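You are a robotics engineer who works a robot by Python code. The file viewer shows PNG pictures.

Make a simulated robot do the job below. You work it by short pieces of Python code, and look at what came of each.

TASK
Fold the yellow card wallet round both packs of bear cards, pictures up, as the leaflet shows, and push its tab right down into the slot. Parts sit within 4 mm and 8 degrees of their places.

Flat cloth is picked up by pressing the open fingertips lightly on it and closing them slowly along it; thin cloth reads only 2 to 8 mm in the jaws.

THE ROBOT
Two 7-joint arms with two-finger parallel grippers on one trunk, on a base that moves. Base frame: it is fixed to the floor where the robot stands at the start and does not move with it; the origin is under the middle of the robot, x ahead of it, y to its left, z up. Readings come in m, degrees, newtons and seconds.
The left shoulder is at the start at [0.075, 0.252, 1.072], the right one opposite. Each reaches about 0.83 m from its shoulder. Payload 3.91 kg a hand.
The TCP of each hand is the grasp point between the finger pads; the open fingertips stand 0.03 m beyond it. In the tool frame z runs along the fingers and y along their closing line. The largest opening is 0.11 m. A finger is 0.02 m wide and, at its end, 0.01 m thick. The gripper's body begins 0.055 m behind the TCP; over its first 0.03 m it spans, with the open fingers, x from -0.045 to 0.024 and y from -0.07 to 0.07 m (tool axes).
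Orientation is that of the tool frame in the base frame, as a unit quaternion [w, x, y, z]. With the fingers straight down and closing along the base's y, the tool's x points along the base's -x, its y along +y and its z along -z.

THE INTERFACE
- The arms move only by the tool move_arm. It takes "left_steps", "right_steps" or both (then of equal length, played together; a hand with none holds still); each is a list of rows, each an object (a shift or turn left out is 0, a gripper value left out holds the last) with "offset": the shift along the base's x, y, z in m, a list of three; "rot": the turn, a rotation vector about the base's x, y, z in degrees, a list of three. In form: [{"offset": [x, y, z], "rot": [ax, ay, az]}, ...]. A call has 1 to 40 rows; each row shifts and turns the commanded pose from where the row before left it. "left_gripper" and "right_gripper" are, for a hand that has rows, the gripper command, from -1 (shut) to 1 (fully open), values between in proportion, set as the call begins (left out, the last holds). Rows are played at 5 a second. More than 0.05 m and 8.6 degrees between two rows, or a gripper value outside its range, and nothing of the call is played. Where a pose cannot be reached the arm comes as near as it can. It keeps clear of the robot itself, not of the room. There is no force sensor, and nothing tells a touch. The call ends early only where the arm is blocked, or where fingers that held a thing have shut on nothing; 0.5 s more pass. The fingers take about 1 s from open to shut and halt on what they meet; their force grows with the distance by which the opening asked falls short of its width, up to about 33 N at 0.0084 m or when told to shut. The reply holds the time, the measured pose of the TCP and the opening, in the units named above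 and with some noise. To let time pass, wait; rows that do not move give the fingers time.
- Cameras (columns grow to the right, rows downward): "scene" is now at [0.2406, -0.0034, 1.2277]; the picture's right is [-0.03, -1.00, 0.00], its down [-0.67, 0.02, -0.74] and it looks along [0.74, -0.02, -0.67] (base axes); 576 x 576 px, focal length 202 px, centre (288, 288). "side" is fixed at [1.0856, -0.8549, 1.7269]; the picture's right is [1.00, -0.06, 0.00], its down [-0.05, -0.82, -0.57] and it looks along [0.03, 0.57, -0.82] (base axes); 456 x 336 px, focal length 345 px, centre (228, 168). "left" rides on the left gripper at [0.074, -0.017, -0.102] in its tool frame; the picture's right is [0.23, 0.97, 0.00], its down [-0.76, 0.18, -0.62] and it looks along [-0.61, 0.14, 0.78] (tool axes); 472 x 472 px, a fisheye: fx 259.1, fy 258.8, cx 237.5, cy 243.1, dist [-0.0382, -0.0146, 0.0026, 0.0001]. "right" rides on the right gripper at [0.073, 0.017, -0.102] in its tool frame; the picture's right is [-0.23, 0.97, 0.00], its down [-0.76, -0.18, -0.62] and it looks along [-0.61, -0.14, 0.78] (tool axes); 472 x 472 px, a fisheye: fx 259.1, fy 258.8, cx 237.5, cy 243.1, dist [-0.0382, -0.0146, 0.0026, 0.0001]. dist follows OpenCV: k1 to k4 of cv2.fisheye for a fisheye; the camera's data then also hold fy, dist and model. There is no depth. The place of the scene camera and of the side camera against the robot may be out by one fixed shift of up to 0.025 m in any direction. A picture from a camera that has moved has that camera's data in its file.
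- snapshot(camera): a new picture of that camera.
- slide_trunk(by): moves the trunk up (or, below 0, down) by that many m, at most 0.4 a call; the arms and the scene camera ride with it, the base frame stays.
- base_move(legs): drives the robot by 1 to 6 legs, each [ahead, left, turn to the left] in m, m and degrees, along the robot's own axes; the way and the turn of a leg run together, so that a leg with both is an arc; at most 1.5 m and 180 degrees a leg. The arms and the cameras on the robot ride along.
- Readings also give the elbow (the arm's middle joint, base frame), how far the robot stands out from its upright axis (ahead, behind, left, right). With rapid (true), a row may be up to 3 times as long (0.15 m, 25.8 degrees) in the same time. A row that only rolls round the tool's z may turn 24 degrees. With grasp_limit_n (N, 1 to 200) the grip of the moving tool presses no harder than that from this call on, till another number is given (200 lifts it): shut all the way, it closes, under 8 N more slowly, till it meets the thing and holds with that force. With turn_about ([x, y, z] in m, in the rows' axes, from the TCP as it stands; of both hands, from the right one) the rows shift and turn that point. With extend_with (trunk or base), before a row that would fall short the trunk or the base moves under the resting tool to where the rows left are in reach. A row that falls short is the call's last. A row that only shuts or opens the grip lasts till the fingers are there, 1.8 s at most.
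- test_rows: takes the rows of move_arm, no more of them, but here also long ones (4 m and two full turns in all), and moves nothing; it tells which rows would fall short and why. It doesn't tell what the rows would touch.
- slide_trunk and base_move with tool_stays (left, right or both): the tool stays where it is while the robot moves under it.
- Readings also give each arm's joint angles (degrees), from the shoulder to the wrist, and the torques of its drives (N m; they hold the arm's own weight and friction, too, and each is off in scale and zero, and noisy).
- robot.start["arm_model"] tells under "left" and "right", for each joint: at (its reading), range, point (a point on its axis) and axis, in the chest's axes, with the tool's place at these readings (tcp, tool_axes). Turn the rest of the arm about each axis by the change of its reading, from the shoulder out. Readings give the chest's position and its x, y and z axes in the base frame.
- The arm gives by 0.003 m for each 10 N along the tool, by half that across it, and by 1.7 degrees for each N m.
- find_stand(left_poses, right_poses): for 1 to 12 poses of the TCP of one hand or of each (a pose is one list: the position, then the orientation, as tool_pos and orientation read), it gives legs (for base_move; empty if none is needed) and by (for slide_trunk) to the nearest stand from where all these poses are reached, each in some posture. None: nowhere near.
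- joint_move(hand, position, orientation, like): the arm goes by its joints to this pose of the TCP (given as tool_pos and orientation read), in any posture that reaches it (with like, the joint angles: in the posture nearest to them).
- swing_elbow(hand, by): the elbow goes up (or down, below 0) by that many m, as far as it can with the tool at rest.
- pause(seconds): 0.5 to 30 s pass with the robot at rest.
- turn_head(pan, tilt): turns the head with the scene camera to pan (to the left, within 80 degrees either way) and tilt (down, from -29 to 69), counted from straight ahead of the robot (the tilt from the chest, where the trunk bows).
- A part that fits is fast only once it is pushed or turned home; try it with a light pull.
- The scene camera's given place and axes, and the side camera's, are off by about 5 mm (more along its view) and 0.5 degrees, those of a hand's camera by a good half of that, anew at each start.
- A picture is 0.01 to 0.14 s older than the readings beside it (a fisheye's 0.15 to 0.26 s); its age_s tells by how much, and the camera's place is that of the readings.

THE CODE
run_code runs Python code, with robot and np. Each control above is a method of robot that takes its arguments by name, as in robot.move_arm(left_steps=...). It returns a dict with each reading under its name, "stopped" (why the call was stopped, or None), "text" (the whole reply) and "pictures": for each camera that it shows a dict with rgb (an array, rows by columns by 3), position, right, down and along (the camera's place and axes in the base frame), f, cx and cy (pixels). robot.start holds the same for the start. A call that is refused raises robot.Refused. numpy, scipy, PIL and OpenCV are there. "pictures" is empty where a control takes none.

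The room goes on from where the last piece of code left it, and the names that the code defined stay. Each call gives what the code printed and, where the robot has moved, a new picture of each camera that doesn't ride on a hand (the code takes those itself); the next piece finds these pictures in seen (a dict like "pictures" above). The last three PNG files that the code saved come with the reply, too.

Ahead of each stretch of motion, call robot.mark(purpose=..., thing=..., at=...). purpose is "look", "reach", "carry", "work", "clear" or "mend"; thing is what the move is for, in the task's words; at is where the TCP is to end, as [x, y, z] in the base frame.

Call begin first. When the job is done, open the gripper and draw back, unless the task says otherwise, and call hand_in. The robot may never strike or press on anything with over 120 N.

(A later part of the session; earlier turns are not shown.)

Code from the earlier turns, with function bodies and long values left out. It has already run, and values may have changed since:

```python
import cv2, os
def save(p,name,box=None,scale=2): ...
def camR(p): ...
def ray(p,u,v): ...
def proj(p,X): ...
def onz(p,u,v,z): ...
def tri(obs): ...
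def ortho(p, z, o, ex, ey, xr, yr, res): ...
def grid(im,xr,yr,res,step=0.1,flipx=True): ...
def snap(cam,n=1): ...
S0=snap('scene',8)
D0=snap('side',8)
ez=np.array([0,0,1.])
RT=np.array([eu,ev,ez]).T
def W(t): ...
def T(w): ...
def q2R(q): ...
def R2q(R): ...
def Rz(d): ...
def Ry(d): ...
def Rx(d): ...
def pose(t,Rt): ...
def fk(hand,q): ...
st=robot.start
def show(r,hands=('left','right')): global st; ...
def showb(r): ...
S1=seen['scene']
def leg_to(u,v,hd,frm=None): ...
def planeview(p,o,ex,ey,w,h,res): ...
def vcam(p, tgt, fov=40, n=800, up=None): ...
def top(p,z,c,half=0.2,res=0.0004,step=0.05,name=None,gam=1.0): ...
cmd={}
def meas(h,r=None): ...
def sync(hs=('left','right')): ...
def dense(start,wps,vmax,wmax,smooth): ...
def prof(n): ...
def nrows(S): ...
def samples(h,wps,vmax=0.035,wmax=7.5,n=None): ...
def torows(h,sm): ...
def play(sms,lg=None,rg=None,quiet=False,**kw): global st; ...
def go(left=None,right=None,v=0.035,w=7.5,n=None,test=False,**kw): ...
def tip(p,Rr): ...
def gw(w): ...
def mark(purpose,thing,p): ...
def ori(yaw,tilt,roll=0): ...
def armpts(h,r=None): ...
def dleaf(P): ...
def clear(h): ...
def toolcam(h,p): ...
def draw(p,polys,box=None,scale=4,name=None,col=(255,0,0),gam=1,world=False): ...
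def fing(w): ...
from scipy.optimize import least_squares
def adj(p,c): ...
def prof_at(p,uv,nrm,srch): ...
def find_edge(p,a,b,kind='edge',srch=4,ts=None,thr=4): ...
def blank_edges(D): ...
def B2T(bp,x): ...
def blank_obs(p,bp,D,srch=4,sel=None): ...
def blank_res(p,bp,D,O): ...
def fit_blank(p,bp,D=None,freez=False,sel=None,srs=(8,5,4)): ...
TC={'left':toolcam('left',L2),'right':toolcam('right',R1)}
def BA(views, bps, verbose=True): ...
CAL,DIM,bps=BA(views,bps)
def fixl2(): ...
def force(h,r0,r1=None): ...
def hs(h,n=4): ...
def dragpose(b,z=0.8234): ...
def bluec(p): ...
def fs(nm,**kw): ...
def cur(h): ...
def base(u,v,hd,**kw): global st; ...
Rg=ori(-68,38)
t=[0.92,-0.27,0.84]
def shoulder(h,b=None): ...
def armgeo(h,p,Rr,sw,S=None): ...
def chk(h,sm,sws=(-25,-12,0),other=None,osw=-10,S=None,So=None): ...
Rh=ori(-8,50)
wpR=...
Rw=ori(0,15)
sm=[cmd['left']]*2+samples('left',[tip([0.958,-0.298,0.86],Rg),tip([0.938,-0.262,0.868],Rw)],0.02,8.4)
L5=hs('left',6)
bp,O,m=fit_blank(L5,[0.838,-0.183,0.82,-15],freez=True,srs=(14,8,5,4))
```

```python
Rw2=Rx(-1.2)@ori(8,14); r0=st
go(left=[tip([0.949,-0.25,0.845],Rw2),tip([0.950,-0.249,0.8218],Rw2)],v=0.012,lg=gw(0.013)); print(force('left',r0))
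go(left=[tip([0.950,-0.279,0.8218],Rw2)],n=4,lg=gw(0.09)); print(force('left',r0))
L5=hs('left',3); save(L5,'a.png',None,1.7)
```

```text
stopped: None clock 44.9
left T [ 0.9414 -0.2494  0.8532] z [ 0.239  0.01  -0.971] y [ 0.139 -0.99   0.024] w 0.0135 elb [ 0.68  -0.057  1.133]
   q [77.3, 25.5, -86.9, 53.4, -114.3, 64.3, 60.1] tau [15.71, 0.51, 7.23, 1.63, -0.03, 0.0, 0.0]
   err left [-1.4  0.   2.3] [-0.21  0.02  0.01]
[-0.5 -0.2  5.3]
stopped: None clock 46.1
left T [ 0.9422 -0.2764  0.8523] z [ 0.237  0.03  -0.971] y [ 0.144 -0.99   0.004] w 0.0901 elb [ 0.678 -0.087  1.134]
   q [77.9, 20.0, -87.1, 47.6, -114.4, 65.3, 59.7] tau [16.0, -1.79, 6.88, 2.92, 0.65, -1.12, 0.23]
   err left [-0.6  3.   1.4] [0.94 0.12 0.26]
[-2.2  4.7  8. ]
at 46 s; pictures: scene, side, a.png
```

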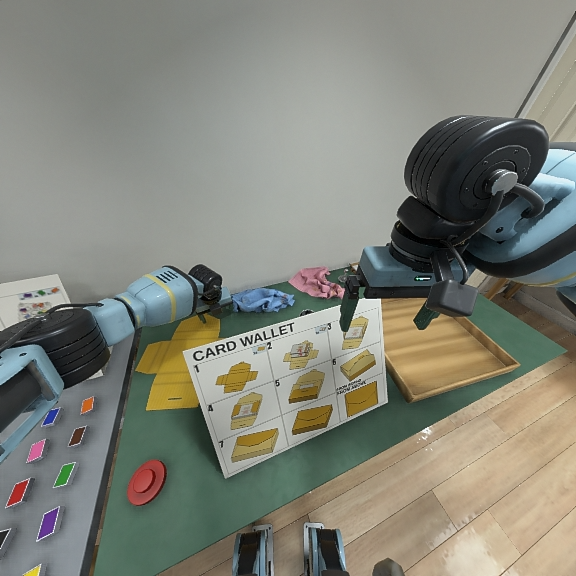

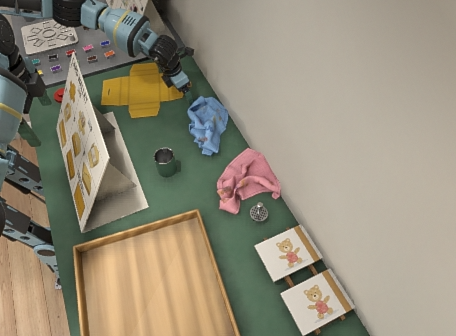

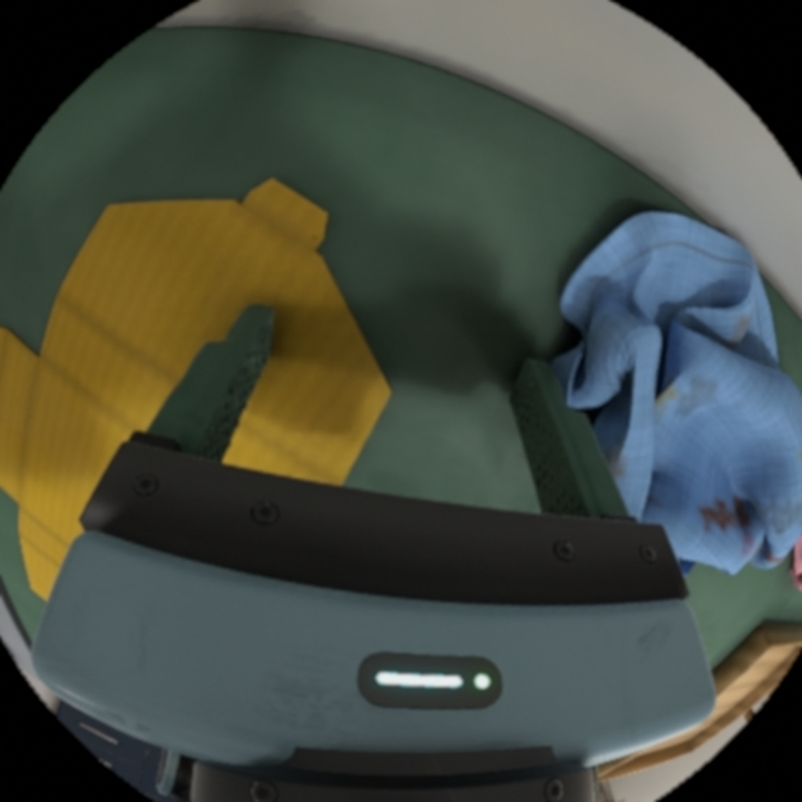

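```python
wp=[tip([0.951,-0.283,0.8305],ori(6,16)),tip([0.982,-0.352,0.832],ori(-12,30))]
wp2=[tip([0.975,-0.335,0.85],ori(-14,30)),tip([0.93,-0.27,0.95],ori(-20,28))]
chk('left',samples('left',wp+wp2),sws=(-20,-5,5))
r=go(left=wp+wp2,test=True)
```

```text
sw -20 leaf 0.025 (row 3 pt 15) other arm 0.292 (row 3) ext 0.611
sw -5 leaf 0.029 (row 3 pt 15) other arm 0.291 (row 3) ext 0.611
sw 5 leaf 0.032 (row 3 pt 15) other arm 0.289 (row 3) ext 0.611
10 every row is in reach
at 46 s; pictures: scene, side
```

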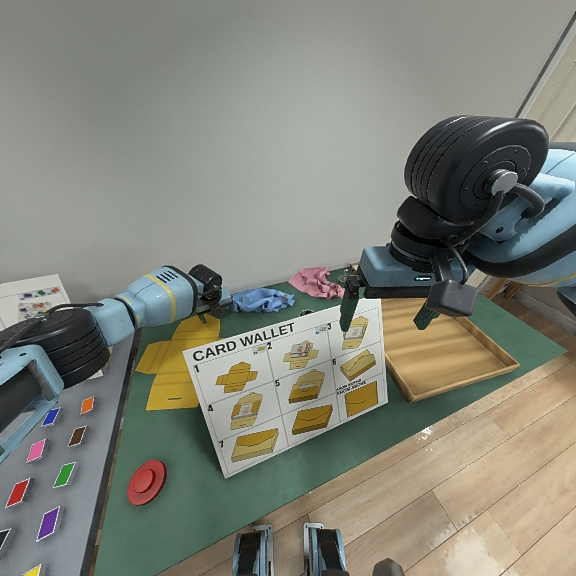

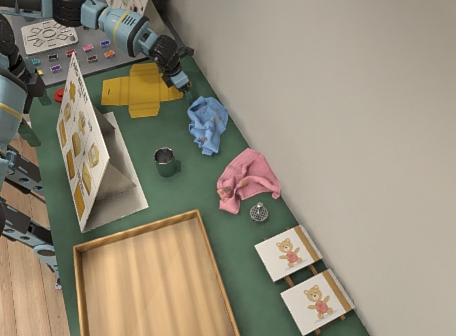

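```python
def overlay(p,h,sw,box,scale):
    im=draw(p,[],box,scale); P_,rad,_=armgeo(h,*cmd[h],sw)
    for X,r_ in zip(P_,rad):
        o=np.array(p['position']); d=W(X)-o; d/=np.linalg.norm(d); a=np.cross(d,ez); a/=np.linalg.norm(a); b=np.cross(d,a); th=np.linspace(0,6.29,24)[:,None]
        uv=(proj(p,W(X)+r_*(np.cos(th)*a+np.sin(th)*b))-np.array(box[:2]))*scale
        cv2.polylines(im,[uv.astype(np.int32)],True,(255,0,0),1)
    return im
save(overlay(seen['side'],'left',-3,(0,0,260,140),4),'a.png',None,1); save(overlay(seen['scene'],'left',-3,(0,220,300,480),3),'b.png',None,1)
wp=[tip([0.953,-0.281,0.831],ori(4,17)),tip([0.995,-0.338,0.833],ori(-28,38))]
wp2=[tip([0.985,-0.322,0.853],ori(-28,38)),tip([0.92,-0.24,0.97],ori(-25,30))]
chk('left',samples('left',wp+wp2),sws=(-20,-5,5))
mark('mend','blue rag',wp[-1][0])
sm=samples('left',wp,0.02,8); c0_=cmd['left']; cmd['left']=sm[-1]; sm+=samples('left',wp2); cmd['left']=c0_
play({'left':sm},lg=1); clear('left')
L6=hs('left',4); bp,O,m=fit_blank(L6,[0.825,-0.175,0.82,-16],freez=True,srs=(14,8,5,4)); print(bp,len(O),m)
D3=snap('side',2);t=[0.97,-0.43,0.85]
save(np.hstack([vcam(D0,t,18,500)['rgb'],vcam(D3,t,18,500)['rgb']]),'c.png',None,1)
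```

```text
sw -20 leaf 0.055 (row 0 pt 16) other arm 0.320 (row 12) ext 0.606
sw -5 leaf 0.060 (row 0 pt 16) other arm 0.320 (row 0) ext 0.606
sw 5 leaf 0.062 (row 0 pt 16) other arm 0.317 (row 0) ext 0.606
stopped: None clock 49.5
left T [ 0.9054 -0.2341  0.996 ] z [ 0.454 -0.216 -0.865] y [-0.427 -0.904  0.001] w 0.1098 elb [0.661 0.068 1.201]
   q [87.5, 48.7, -89.1, 94.7, -120.0, 60.3, 46.6] tau [16.14, 1.18, 12.24, 2.05, -0.3, -0.38, 0.11]
   err left [-1.  -0.5  0. ] [-0.13 -0.11 -0.3 ]
left leaflet dist [0.301, 0.265, 0.186, 0.188] swivel 0.1 ext 0.478
[  0.8206  -0.1686   0.8161 -16.34  ] 89 0.26033472006731295
at 49 s; pictures: scene, side, a.png, b.png, c.png
```

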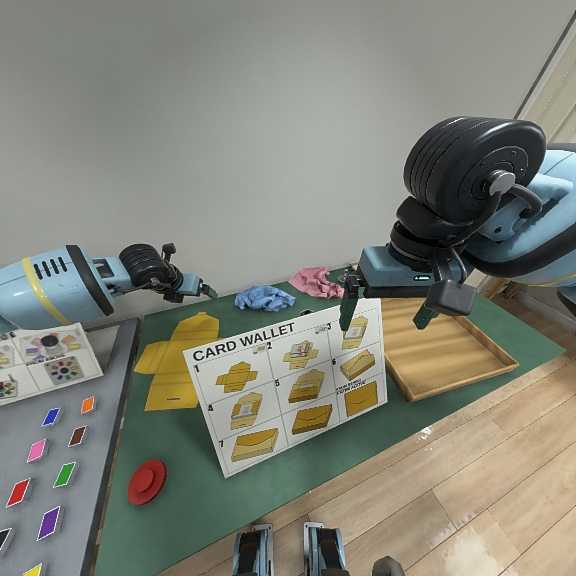

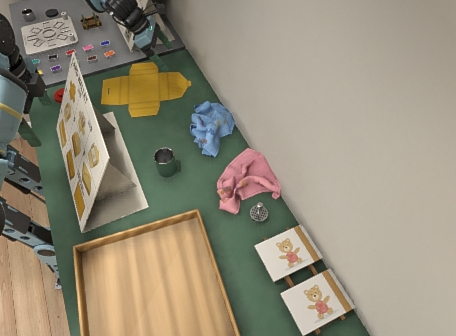

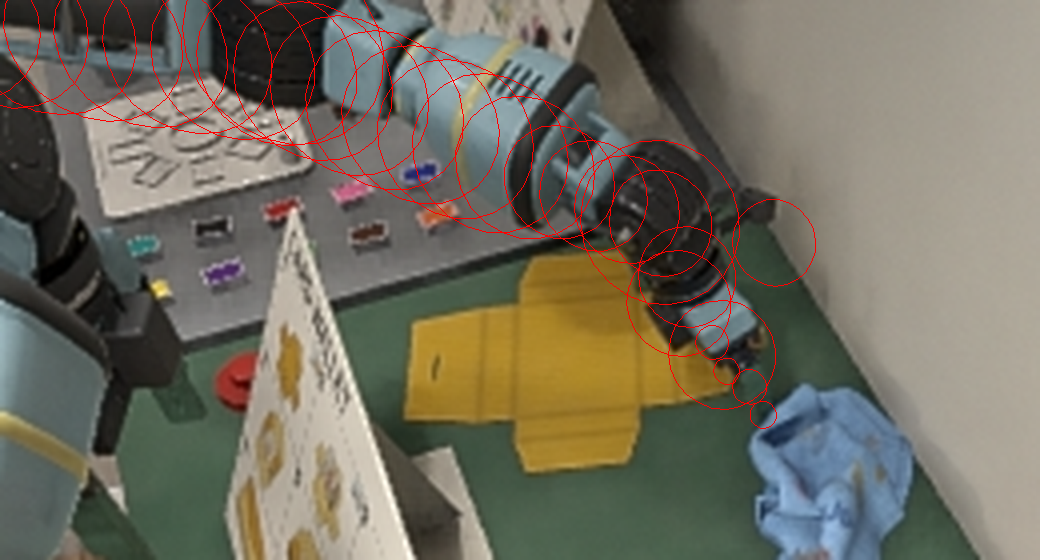

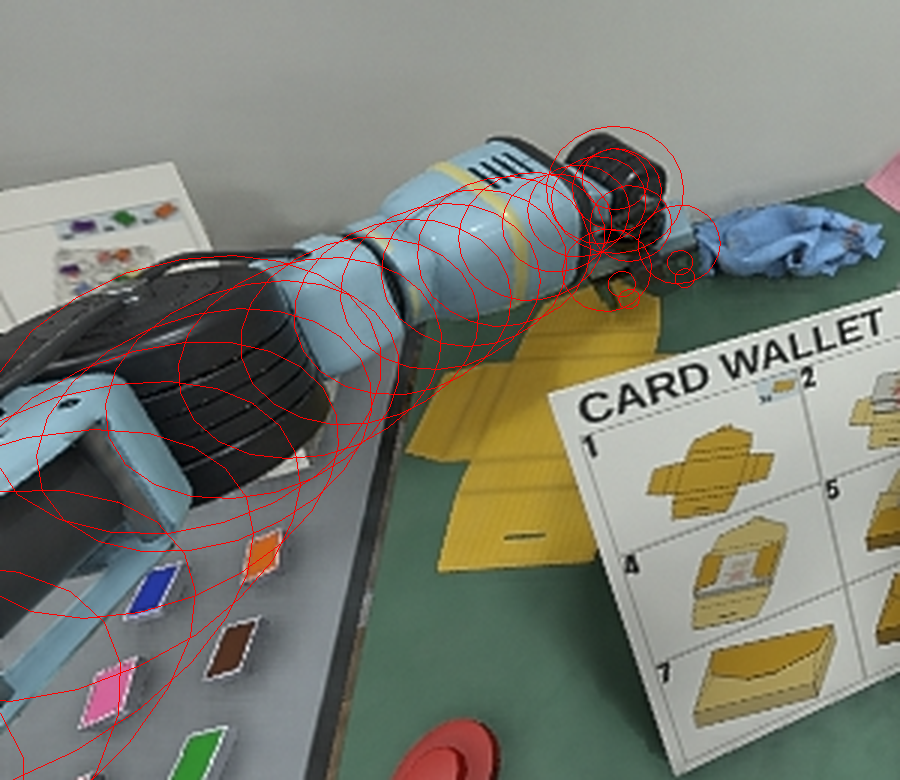

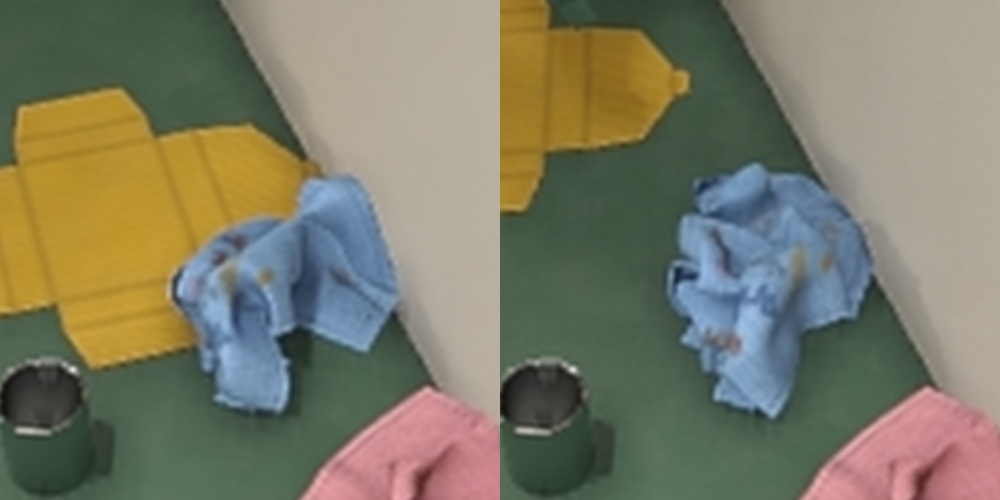

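```python
print('table corner',T(onz(seen['scene'],567,352,0.83)))
mark('reach','pack of bear cards',[0.975,-0.955,0.86])
wp=[tip([0.885,-0.15,1.03],ori(17,20))]
r=go(left=wp,test=True)
if 'short' not in r['text']:
    go(left=wp,w=8.4); clear('left')
    print(armpts('left')[0])
```

```text
table corner [ 0.4077 -1.3203  0.83  ]
8 every row is in reach
stopped: None clock 51.3
left T [ 0.8743 -0.1534  1.0576] z [ 0.323  0.106 -0.94 ] y [ 0.296 -0.955 -0.006] w 0.1098 elb [0.653 0.093 1.232]
   q [94.3, 53.4, -85.8, 99.9, -112.8, 88.0, 82.0] tau [14.96, -0.33, 11.63, 1.18, -0.31, 0.05, 0.03]
   err left [-0.9 -0.4 -0.6] [0.27 0.19 0.24]
left leaflet dist [0.321, 0.301, 0.225, 0.215] swivel -2.3 ext 0.458
[[ 0.3429 -0.1422  1.2523]
 [ 0.3648 -0.0757  1.2523]
 [ 0.4462 -0.0181  1.247 ]
 [ 0.6535  0.0916  1.235 ]
 [ 0.7227  0.0157  1.2346]
 [ 0.8122 -0.173   1.2371]
 [ 0.8302 -0.1673  1.1855]]
at 51 s; pictures: scene, side
```

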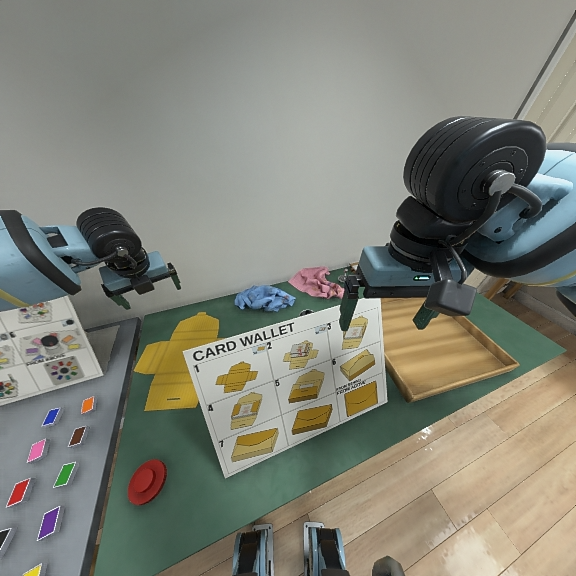

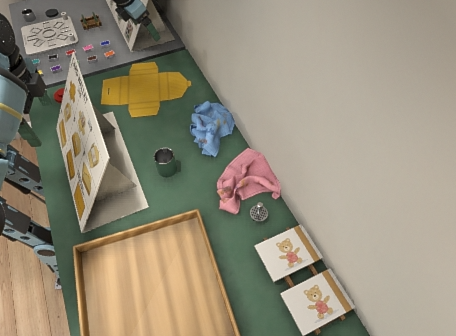

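```python
base(0.29,-0.95,-34); clear('left')
L7=hs('left',6); save(L7,'a.png',None,2)
top(L7,0.85,[0.97,-1.02],0.17,0.0003,name='b.png',gam=1,step=0.02);
```

```text
stopped: None clock 57.2
left T [ 0.9065 -0.9714  1.0586] z [ 0.342  0.013 -0.939] y [ 0.025 -1.    -0.005] w 0.1098 elb [ 0.759 -0.676  1.236]
   q [94.2, 53.3, -85.8, 99.8, -112.8, 87.9, 81.8] tau [14.74, 0.34, 11.5, 1.57, -0.48, -0.03, 0.07]
right T [ 0.4784 -1.2741  1.1735] z [ 0.003  0.001 -1.   ] y [0.556 0.831 0.002] w 0.1099 elb [ 0.294 -1.481  1.228]
   q [91.3, 36.0, -59.1, 123.9, -80.5, 115.2, -91.8] tau [20.9, 0.26, 7.18, -0.19, 0.04, -0.3, -0.13]
base T [ 0.2842 -0.9607  0.    ] hd -33.7 chest [ 0.2792 -0.9582  1.2557] [[0.9645, -0.2087, -0.1617], [0.2115, 0.9774, 0.0002], [0.158, -0.0344, 0.9868]] [-0.505, 0.009] [0.572, 0.28, 0.57, 0.502] [-1.9, 42.3]
left leaflet dist [0.145, 0.175, 0.23, 0.381] swivel -2.3 ext 0.459
at 57 s; pictures: scene, side, a.png, b.png
```

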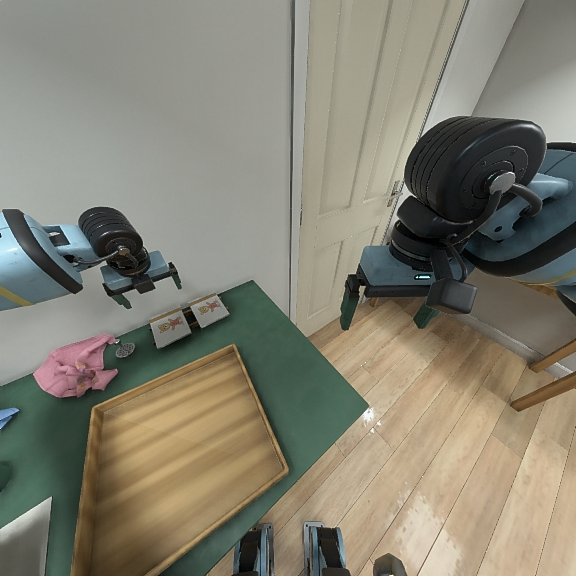

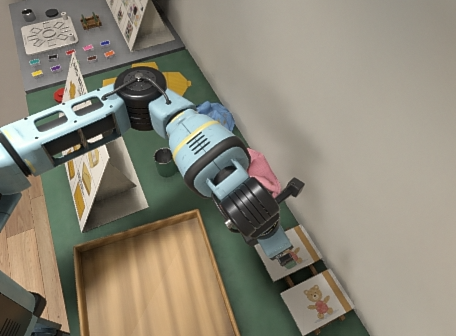

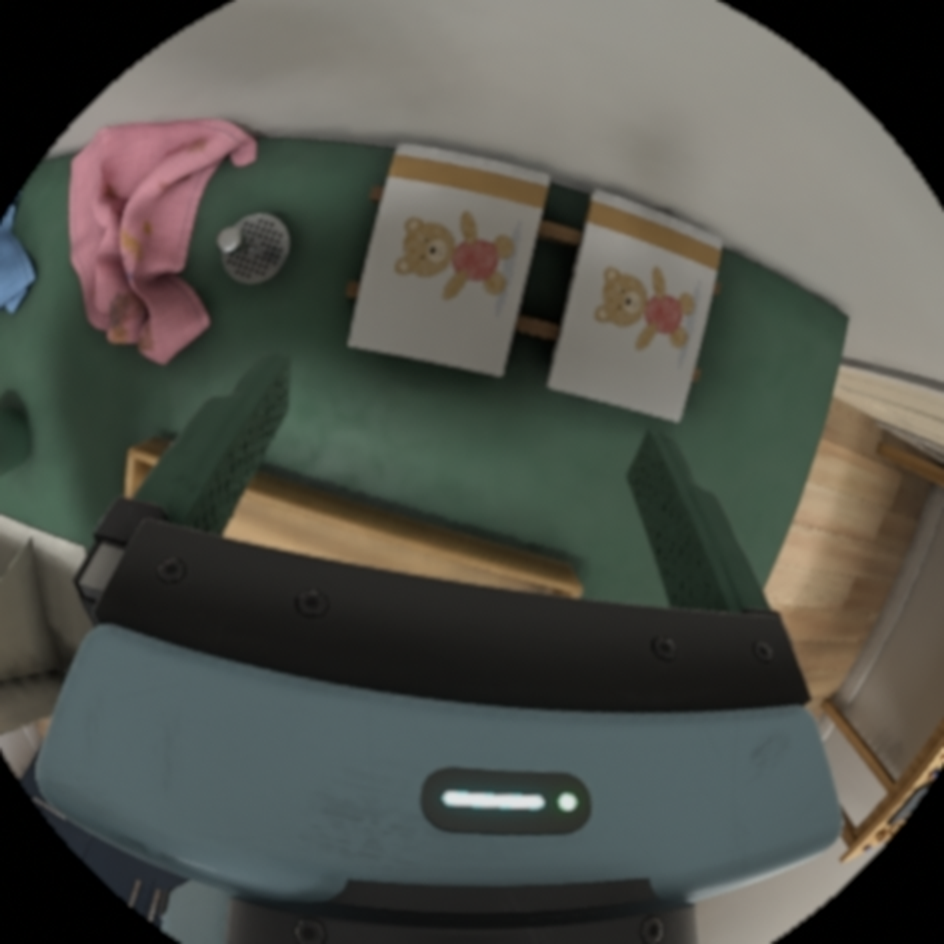

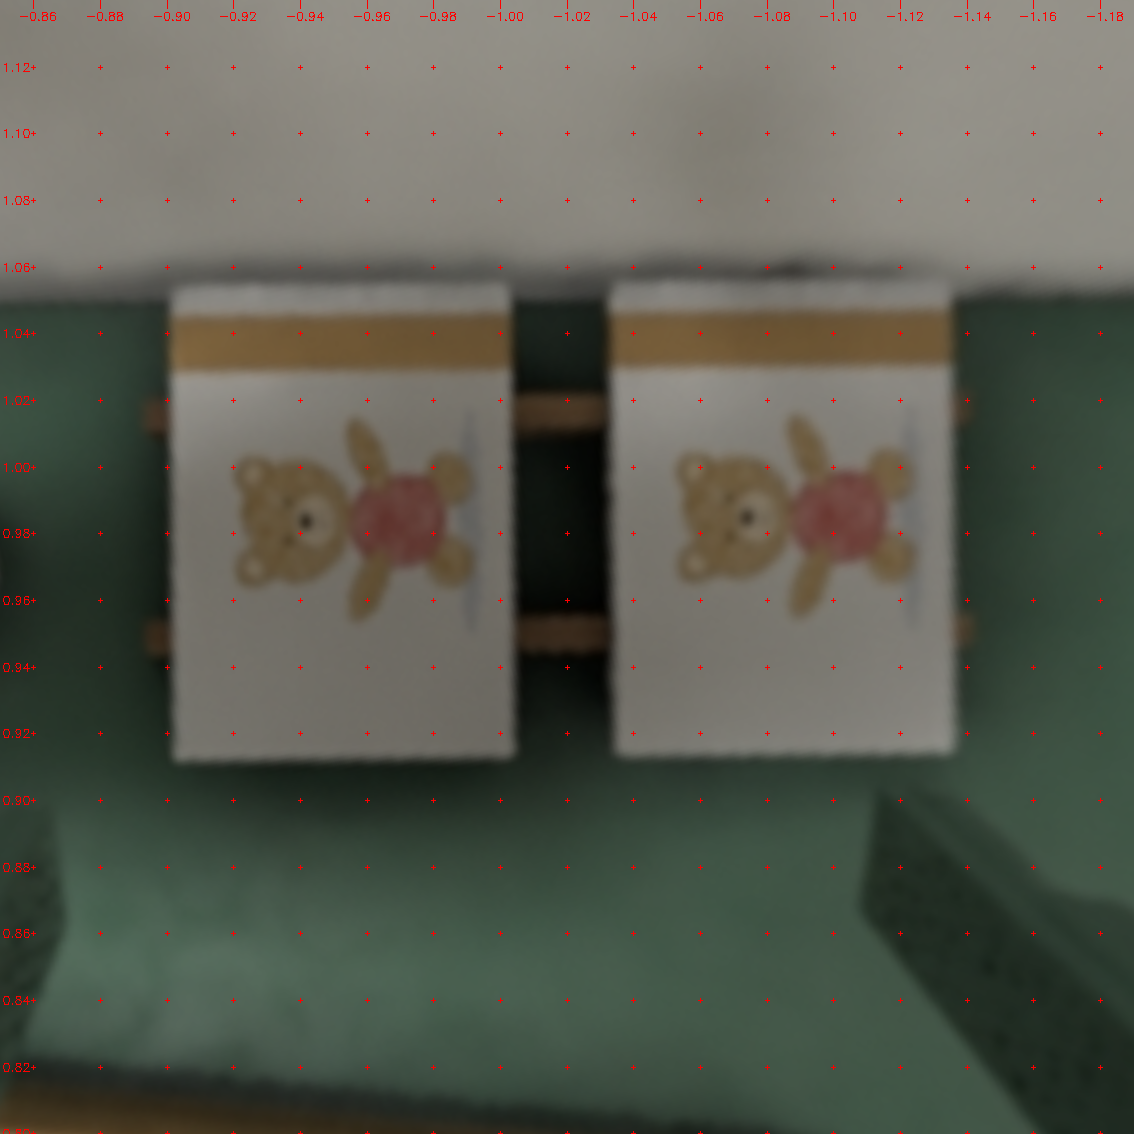

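```python
def rect(hx,hy): return [([-hx,-hy],[hx,-hy]),([hx,-hy],[hx,hy]),([hx,hy],[-hx,hy]),([-hx,hy],[-hx,-hy])]
def fit_rect(ps,x0,free=(0,1,3,4,5),srs=(6,4,3),sides=(0,1,2,3),inits=None):
    x=np.array(x0,float); free=list(free)
    for it,sr in enumerate(srs):
        Os=[]
        for j,p in enumerate(ps):
            xx=x if inits is None else inits[j]; O=[]
            for i,(a,b) in enumerate(rect(*xx[4:])):
                if i in sides:
                    for t,uv,nr in find_edge(p,W(B2T(xx,a)),W(B2T(xx,b)),'edge',sr,ts=np.linspace(0.08,0.92,14)): O.append((i,t,*uv,*nr))
            Os.append(np.array(O))
        def f(y):
            z=x.copy(); z[free]=y; E=np.array(rect(*z[4:])); o=[]
            for p,O in zip(ps,Os):
                i=O[:,0].astype(int); X=W(B2T(z,E[i,0]+O[:,1:2]*(E[i,1]-E[i,0]))); o.append(((proj(p,X)-O[:,2:4])*O[:,4:6]).sum(1))
            return np.concatenate(o)
        s=least_squares(f,x[free],loss='cauchy',f_scale=sr/5,x_scale=np.array([.001,.001,.001,.5,.001,.001])[free]); x[free]=s.x
    return x,np.median(np.abs(s.fun)),len(s.fun)
pk1,m,n=fit_rect([L7],[0.984,-0.9525,0.85,0.5,0.0715,0.0515]); print(pk1,m,n)
pk2,m,n=fit_rect([L7],[0.985,-1.085,0.85,0.5,0.0715,0.0515]); print(pk2,m,n)
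Rp=ori(0.5,20)
wp=[tip([0.972,-0.952,0.895],Rp)]
chk('left',samples('left',wp+[tip([0.982,-0.952,0.84],Rp),tip([0.982,-1.087,0.84],Rp)]),sws=(-20,-5))
go(left=wp); clear('left')
L8=hs('left',6); save(L8,'a.png',None,2)
a1,m,n=fit_rect([L8],pk1,srs=(12,8,5,3)); print(a1,m,n)
a2,m,n=fit_rect([L8],pk2,srs=(12,8,5,3)); print(a2,m,n)
print(fit_rect([L7,L8],pk1,free=range(6),inits=[pk1,a1],srs=(4,)))
```

```text
[ 0.9834 -0.9525  0.85    0.5134  0.0712  0.0513] 0.05055010292421118 56
[ 0.9846 -1.0846  0.85    0.4364  0.071   0.0513] 0.05153092310146162 56
sw -20 leaf 0.015 (row 5 pt 12) other arm 0.329 (row 0) ext 0.610
sw -5 leaf 0.036 (row 6 pt 12) other arm 0.329 (row 0) ext 0.610
stopped: None clock 58.8
left T [ 0.9613 -0.9514  0.9215] z [ 0.344  0.006 -0.939] y [ 0.008 -1.    -0.003] w 0.1098 elb [ 0.753 -0.69   1.178]
   q [81.2, 49.8, -88.7, 82.1, -119.9, 69.5, 73.6] tau [15.77, 2.15, 10.96, 2.07, -0.51, -0.04, 0.11]
   err left [-0.5  0.7 -1.7] [ 0.19 -0.11 -0.04]
left leaflet dist [0.109, 0.135, 0.203, 0.378] swivel 2.4 ext 0.522
[ 0.9869 -0.9521  0.85    0.5007  0.0694  0.0497] 0.05604622084960675 56
[ 0.9883 -1.081   0.85    0.4696  0.0692  0.0495] 0.06636827210582681 47
(array([ 0.9859, -0.9531,  0.8346,  0.5001,  0.0748,  0.0536]), np.float64(0.3115542677684684), 112)
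at 59 s; pictures: scene, side, a.png
```

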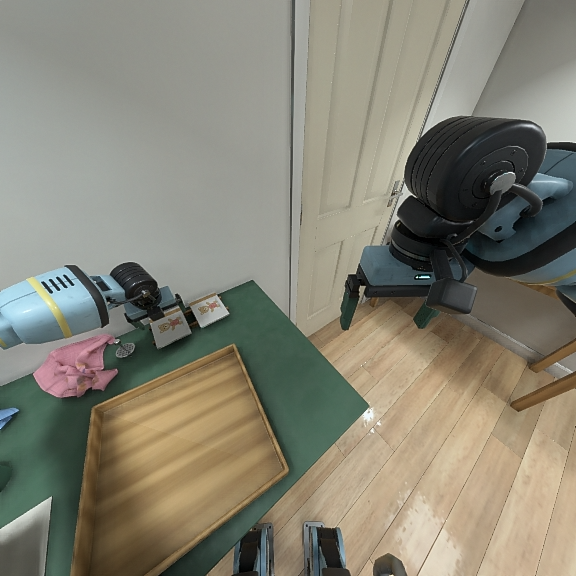

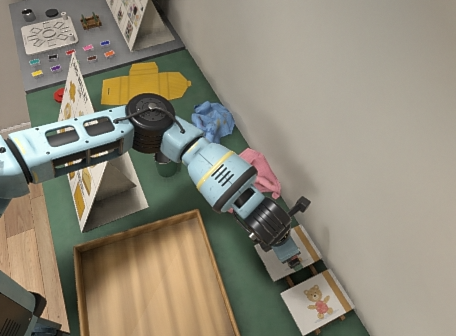

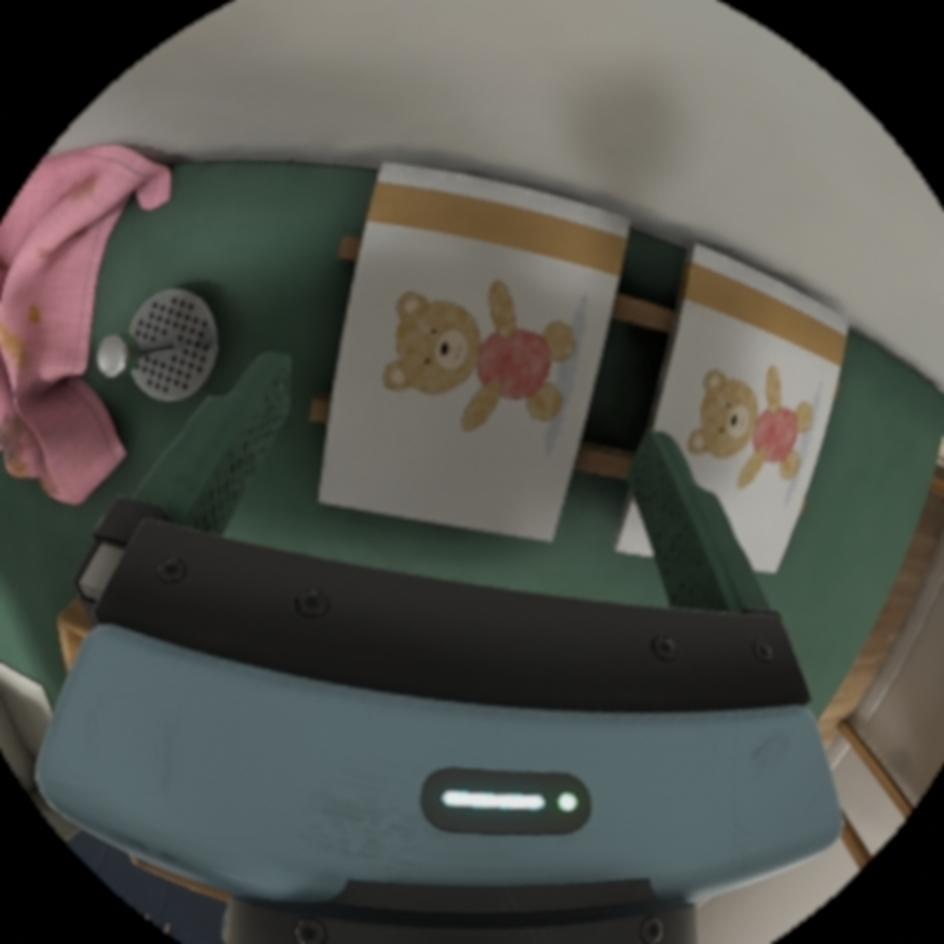

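```python
PK=[0.074,0.0525]
pk1,m,n=fit_rect([L8],[0.986,-0.953,0.838,0.5]+PK,free=(0,1,2,3)); print(pk1,m,n)
pk2,m,n=fit_rect([L8],[0.987,-1.089,0.838,0.5]+PK,free=(0,1,2,3)); print(pk2,m,n)
S4=snap('scene',4); save(vcam(S4,[0.97,-1.02,0.83],22,800)['rgb'][200:650],'b.png',None,1)
go(left=[tip([pk1[0],pk1[1]-0.0005,0.853],Rp)],v=0.02); clear('left')
L9=hs('left',6)
a1,m,n=fit_rect([L9],pk1,free=(0,1,2,3)); print(a1,m,n)
def camtool(h,p):
    # tool pose (table frame) that belongs to an adjusted hand picture
    tc=adj(TC[h],CAL[h]); Rt=camR(p)@camR(tc).T; return T(np.array(p['position'])-Rt@tc['position']),RT.T@Rt
def intool(h,p,X):
    o,Rt=camtool(h,p); return (np.array(X)-o)@Rt
print('pack centre in tool',intool('left',L9,a1[:3]),'cam-based tool',camtool('left',L9)[0],'cmd',cmd['left'][0]); print(Rz(-a1[3])@camtool('left',L9)[1])
draw(L9,[B2T(a1,[e[0],e[1]]) for e in rect(*PK)],(60,40,420,320),3,'a.png',gam=0.7);
```

```text
[ 0.9862 -0.953   0.8377  0.5211  0.074   0.0525] 0.2739358957022102 56
[ 0.9875 -1.0903  0.8372  0.5257  0.074   0.0525] 0.20299384030668216 47
stopped: None clock 59.9
left T [ 0.9754 -0.9535  0.8796] z [ 0.342  0.006 -0.94 ] y [ 0.008 -1.    -0.004] w 0.1098 elb [ 0.753 -0.712  1.163]
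   q [78.6, 46.0, -90.6, 73.7, -119.9, 63.6, 71.4] tau [16.7, 2.66, 10.57, 2.09, -0.47, -0.2, 0.12]
   err left [-0.6  0.1 -1.6] [ 0.22  0.02 -0.06]
left leaflet dist [0.104, 0.13, 0.207, 0.391] swivel 4.5 ext 0.548
[ 0.986  -0.9539  0.8367  0.4661  0.074   0.0525] 0.0882991521132247 42
pack centre in tool [-0.0045  0.0001  0.0461] cam-based tool [ 0.9744 -0.954   0.8816] cmd [ 0.9759 -0.9536  0.8812]
[[ 0.9389 -0.002   0.3442]
 [-0.0027 -1.      0.0015]
 [ 0.3442 -0.0023 -0.9389]]
at 60 s; pictures: scene, side, b.png, a.png
```

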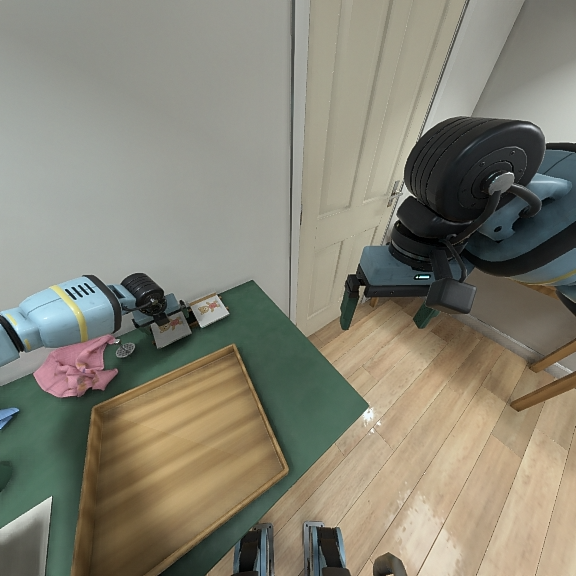

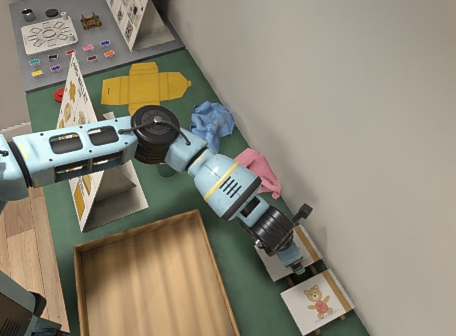

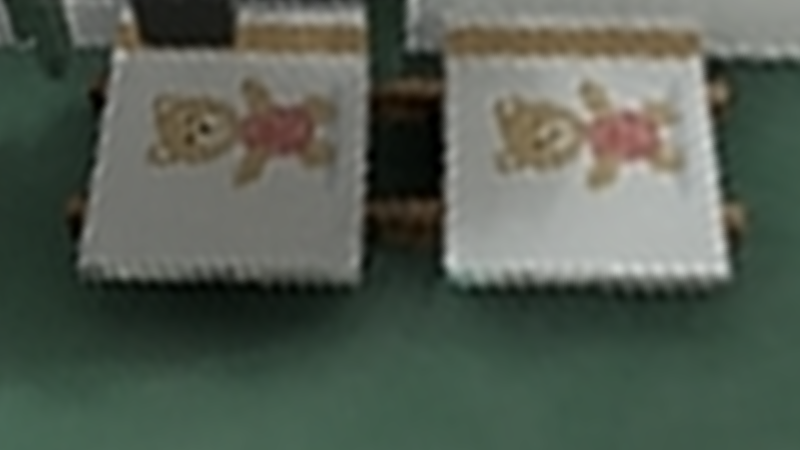

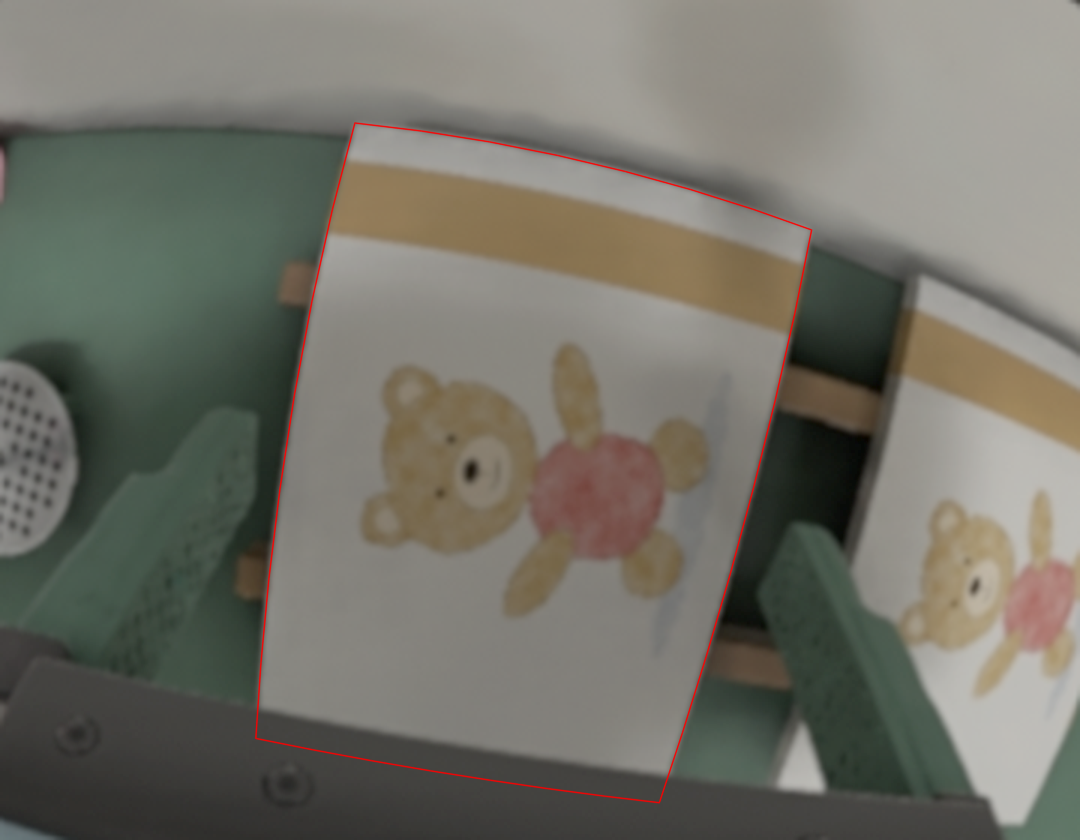

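```python
g1=np.array([0.9895,-0.9535,0.8335]); r0=st
mark('reach','pack of bear cards',tip(g1,Rp)[0])
go(left=[tip(g1,Rp)],v=0.008); F=force('left',r0); print(F)
if F[2]<3:
    play({'left':[cmd['left']]},lg=-1,grasp_limit_n=16); print(force('left',r0))
    La=hs('left',3); a1,m,n=fit_rect([La],pk1,free=(0,1,2,3),sides=(0,1,2)); print(a1,m,n,intool('left',La,a1[:3]))
    save(La,'a.png',None,1.6)
```

```text
stopped: None clock 61.0
left T [ 0.9779 -0.9533  0.8619] z [ 0.341  0.004 -0.94 ] y [ 0.007 -1.    -0.002] w 0.1098 elb [ 0.751 -0.717  1.154]
   q [76.8, 44.4, -90.7, 70.3, -120.4, 61.2, 70.8] tau [16.47, 2.61, 9.66, 1.99, -0.47, -0.16, 0.11]
   err left [-1.3  0.2  0.2] [ 0.1   0.04 -0.08]
[-0.3 -0.1  1.2]
stopped: None clock 62.2
left T [ 0.9786 -0.9527  0.8625] z [ 0.341  0.004 -0.94 ] y [ 0.007 -1.    -0.002] w 0.1032 elb [ 0.755 -0.716  1.155]
   q [76.8, 44.5, -90.7, 70.3, -120.3, 61.2, 70.6] tau [17.09, 2.36, 10.3, 1.98, -0.36, -0.11, 0.06]
   err left [-0.6  0.8  0.8] [ 0.1   0.04 -0.08]
[ 0.6 -0.2 -0.5]
[ 0.9844 -0.9536  0.8408  0.5463  0.074   0.0525] 0.09627822927672672 38 [-0.0013  0.0004  0.0225]
at 62 s; pictures: scene, side, a.png
```

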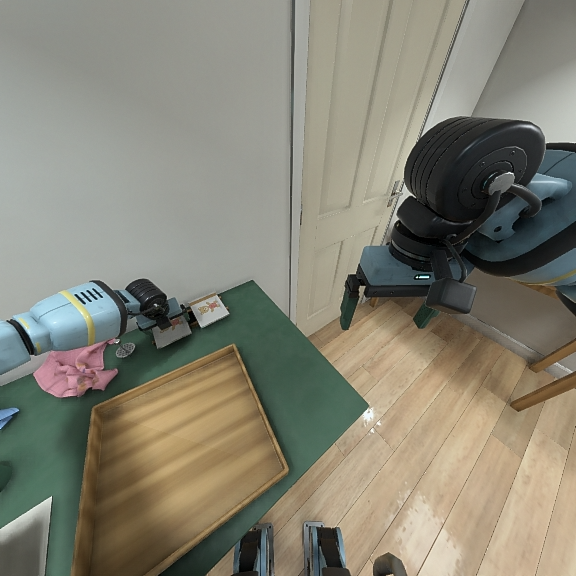

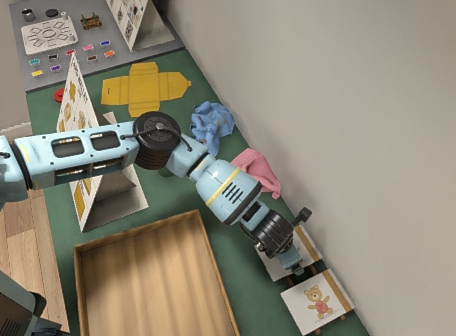

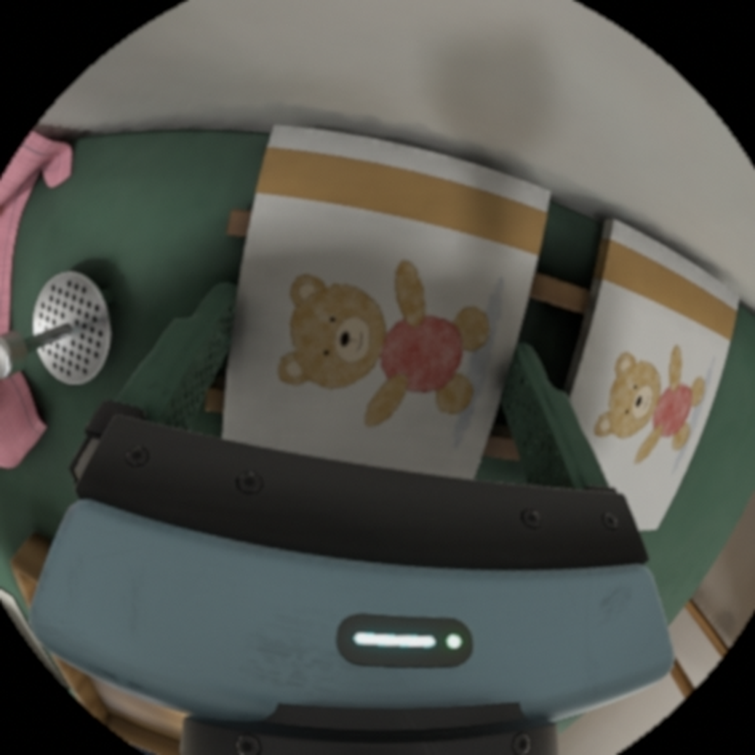

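```python
print(camtool('left',La)[0], fit_rect([La],pk2,free=(0,1,2,3),sides=(0,1,2)), fit_rect([L9],pk2,free=(0,1,2,3),sides=(0,1,2)))
d12=np.array([0.0012,-0.1368,0])
mark('carry','pack of bear cards',tip(g1+d12+[0,0,0.008],Rp)[0])
go(left=[tip(g1+[-0.004,0,0.024],Rp),tip(g1+d12*0.2+[-0.006,0,0.032],Rp),tip(g1+d12+[-0.004,0,0.024],Rp)],v=0.025); print(force('left',r0))
Lb=hs('left',4); a1,m,n=fit_rect([Lb],pk1+np.r_[d12+[-0.004,0,0.026],0,0,0],free=(0,1,2,3),sides=(0,1,2)); print(a1,m,n,intool('left',Lb,a1[:3]))
draw(Lb,[B2T(a1,[e[0],e[1]]) for e in rect(*PK)],(60,40,420,320),3,'a.png',gam=0.7);
S4=snap('scene',4); save(vcam(S4,[0.97,-1.06,0.84],20,800)['rgb'][150:650],'b.png',None,1)
```

```text
[ 0.9779 -0.9533  0.8624] (array([ 0.986 , -1.09  ,  0.8409,  0.5839,  0.074 ,  0.0525]), np.float64(0.0843718179472851), 37) (array([ 0.9871, -1.0903,  0.837 ,  0.4115,  0.074 ,  0.0525]), np.float64(0.08003998220411551), 40)
stopped: None clock 64.4
left T [ 0.9767 -1.0909  0.8859] z [ 0.341  0.004 -0.94 ] y [ 0.007 -1.    -0.002] w 0.1032 elb [ 0.742 -0.847  1.152]
   q [80.6, 22.0, -88.3, 48.0, -118.9, 66.0, 67.9] tau [19.83, 0.68, 8.5, 2.02, -0.33, -0.31, 0.05]
   err left [ 0.3 -0.5  0.2] [ 0.1   0.04 -0.08]
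[ 1.   0.6 -2.8]
[ 0.9819 -1.0887  0.8646  0.4537  0.074   0.0525] 0.08504359259791913 37 [-0.0013  0.0004  0.0227]
at 64 s; pictures: scene, side, a.png, b.png
```

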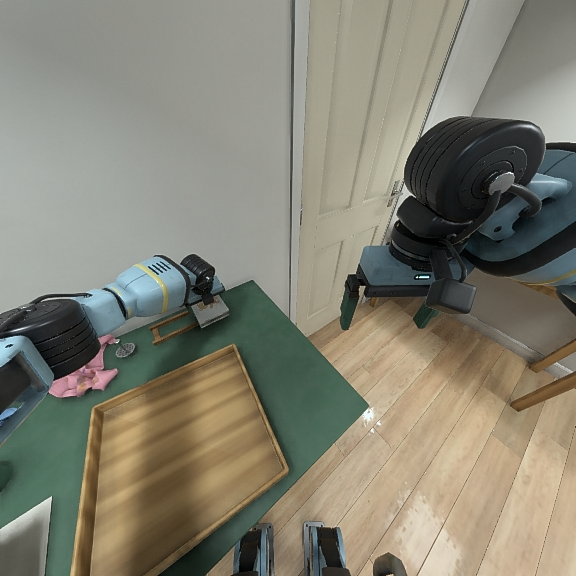

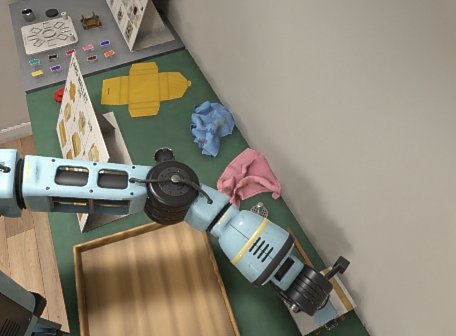

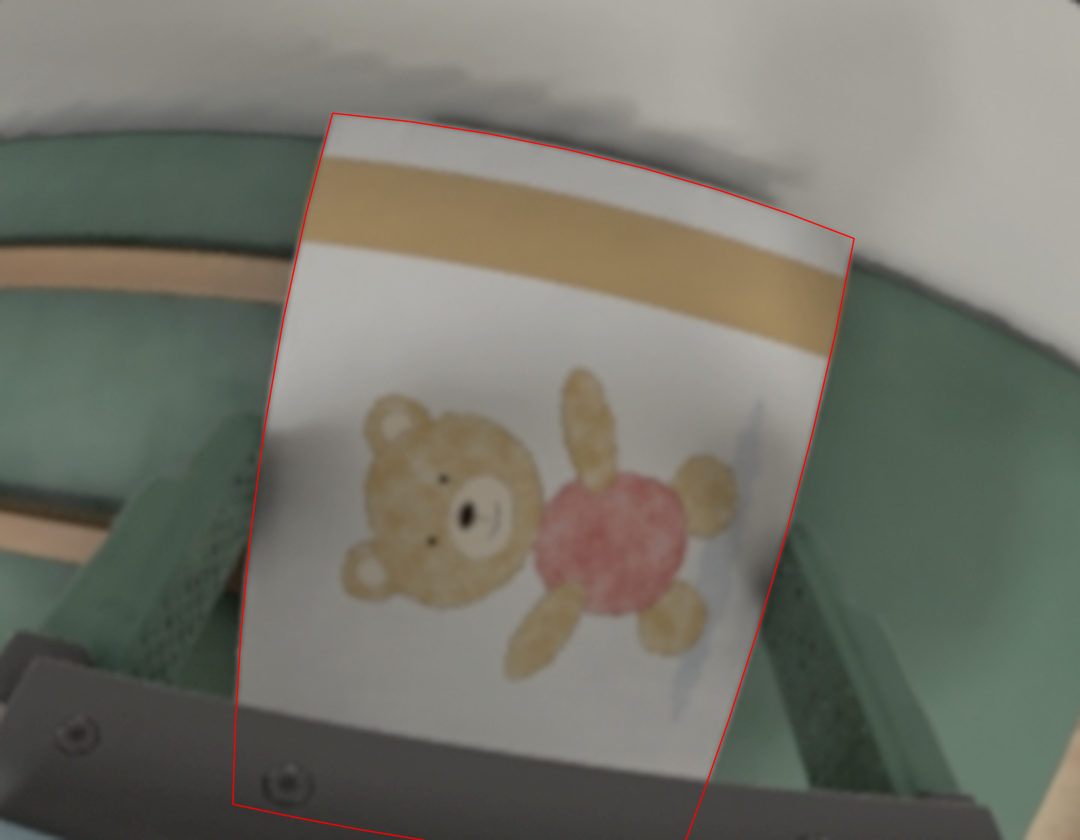

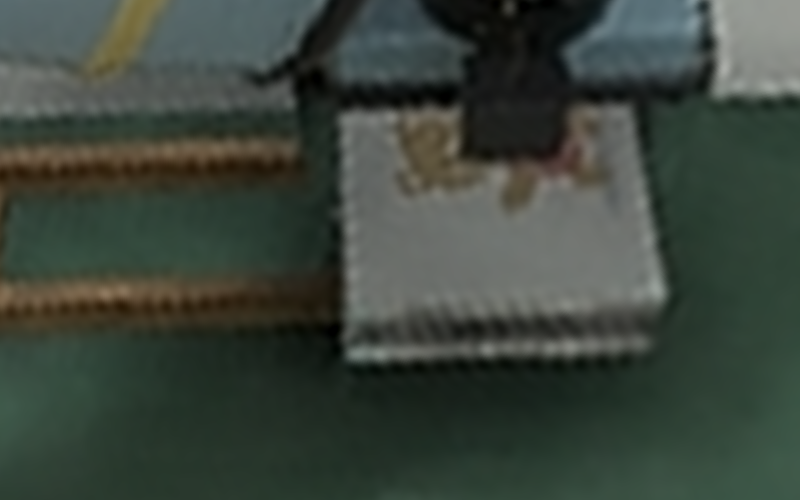

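```python
b2,_,_=fit_rect([La],pk2,free=(0,1,2,3),sides=(0,1,2))
im=planeview(La,W(B2T(b2,[-0.08,0.0525,0.01])),W(Rz(b2[3])@[1,0,0]),-ez,0.17,0.04,0.000125)
im=(255*(im/255.)**0.6).astype(np.uint8)
for k in range(0,40,5): cv2.line(im,(1100,k*8),(1120,k*8),(255,0,0),1); cv2.putText(im,str(10-k),(1125,k*8+4),0,0.4,(255,0,0))
save(im,'a.png',None,1)
for c in(900,1100): print(np.round(im[40:220:4,c-30:c].mean((1,2))))
```

```text
[167. 167. 166. 166. 165. 164. 161. 156. 149. 140. 128. 115. 103.  92.  85.  82.  81.  81.  80.  79.  78.  75.  72.  68.  63.  57.  51.  45.  41.
  40.  40.  42.  43.  44.  45.  47.  49.  51.  53.  54.  56.  57.  58.  59.  59.]
[136. 136. 136. 135. 135. 135. 134. 132. 128. 122. 115. 106.  97.  90.  84.  82.  81.  81.  81.  81.  80.  78.  75.  71.  66.  60.  53.  47.  42.
  40.  39.  39.  40.  42.  43.  45.  47.  48.  50.  51.  53.  54.  54.  55.  56.]
at 64 s; pictures: a.png
```

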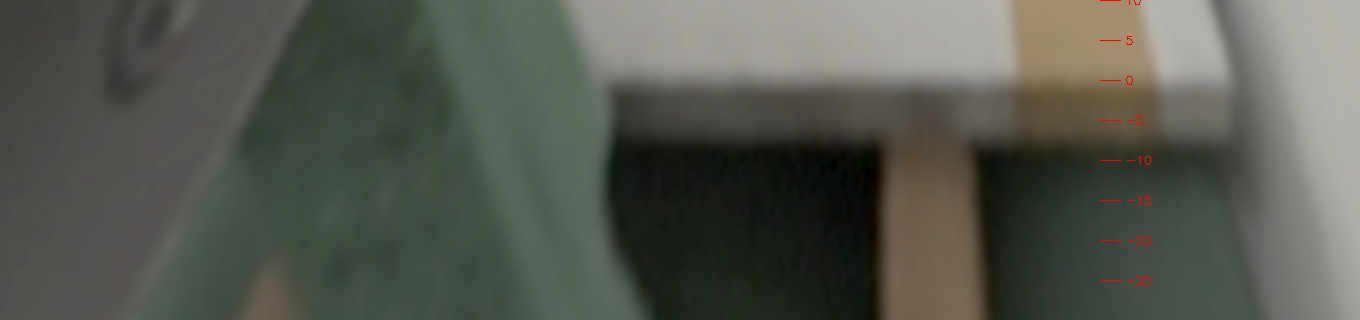

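```python
g2=g1+np.array([0.0008,-0.1366,0])
go(left=[tip(g2+[0,0,0.0105],Rp)],v=0.007); r1=st
go(left=[cmd['left'],tip(g2+[0,0,0.0105],Rp)],n=1,lg=1,quiet=True)
go(left=[tip(g2+[0,0,0.0025],Rp)],v=0.005); print(force('left',r1))
Lb=hs('left',4); a1,m,n=fit_rect([Lb],pk2+np.r_[0,0,0.009,0,0,0],free=(0,1,2,3),sides=(0,1,2)); print(a1,m,n,intool('left',Lb,a1[:3]))
draw(Lb,[],(60,40,420,320),2.5,'a.png',gam=0.7);
S4=snap('scene',6); save(vcam(S4,[0.97,-1.08,0.84],14,800)['rgb'][150:700],'b.png',None,1)
```

```text
stopped: None clock 65.2
left T [ 0.9795 -1.0896  0.8736] z [ 0.344  0.008 -0.939] y [ 0.01  -1.    -0.005] w 0.1032 elb [ 0.736 -0.855  1.146]
   q [79.6, 20.1, -88.2, 43.7, -118.6, 64.2, 66.0] tau [18.35, 0.65, 7.2, 1.66, -0.44, -0.4, 0.09]
   err left [-0.6  0.6  1.4] [ 0.28 -0.13  0.09]
stopped: None clock 66.6
left T [ 0.9799 -1.09    0.8629] z [ 0.339  0.001 -0.941] y [ 0.011 -1.     0.002] w 0.1101 elb [ 0.733 -0.863  1.139]
   q [78.7, 19.4, -88.0, 41.9, -118.3, 62.8, 65.2] tau [19.73, 0.02, 7.47, 2.15, -0.32, -0.17, 0.08]
   err left [-0.2  0.2 -1.3] [-0.14  0.2   0.11]
[ 2.4 -0.6 -3.5]
[ 0.9858 -1.089   0.8453  0.4117  0.074   0.0525] 0.11985638648888428 37 [0.0002 0.0006 0.0207]
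at 67 s; pictures: scene, side, a.png, b.png
```

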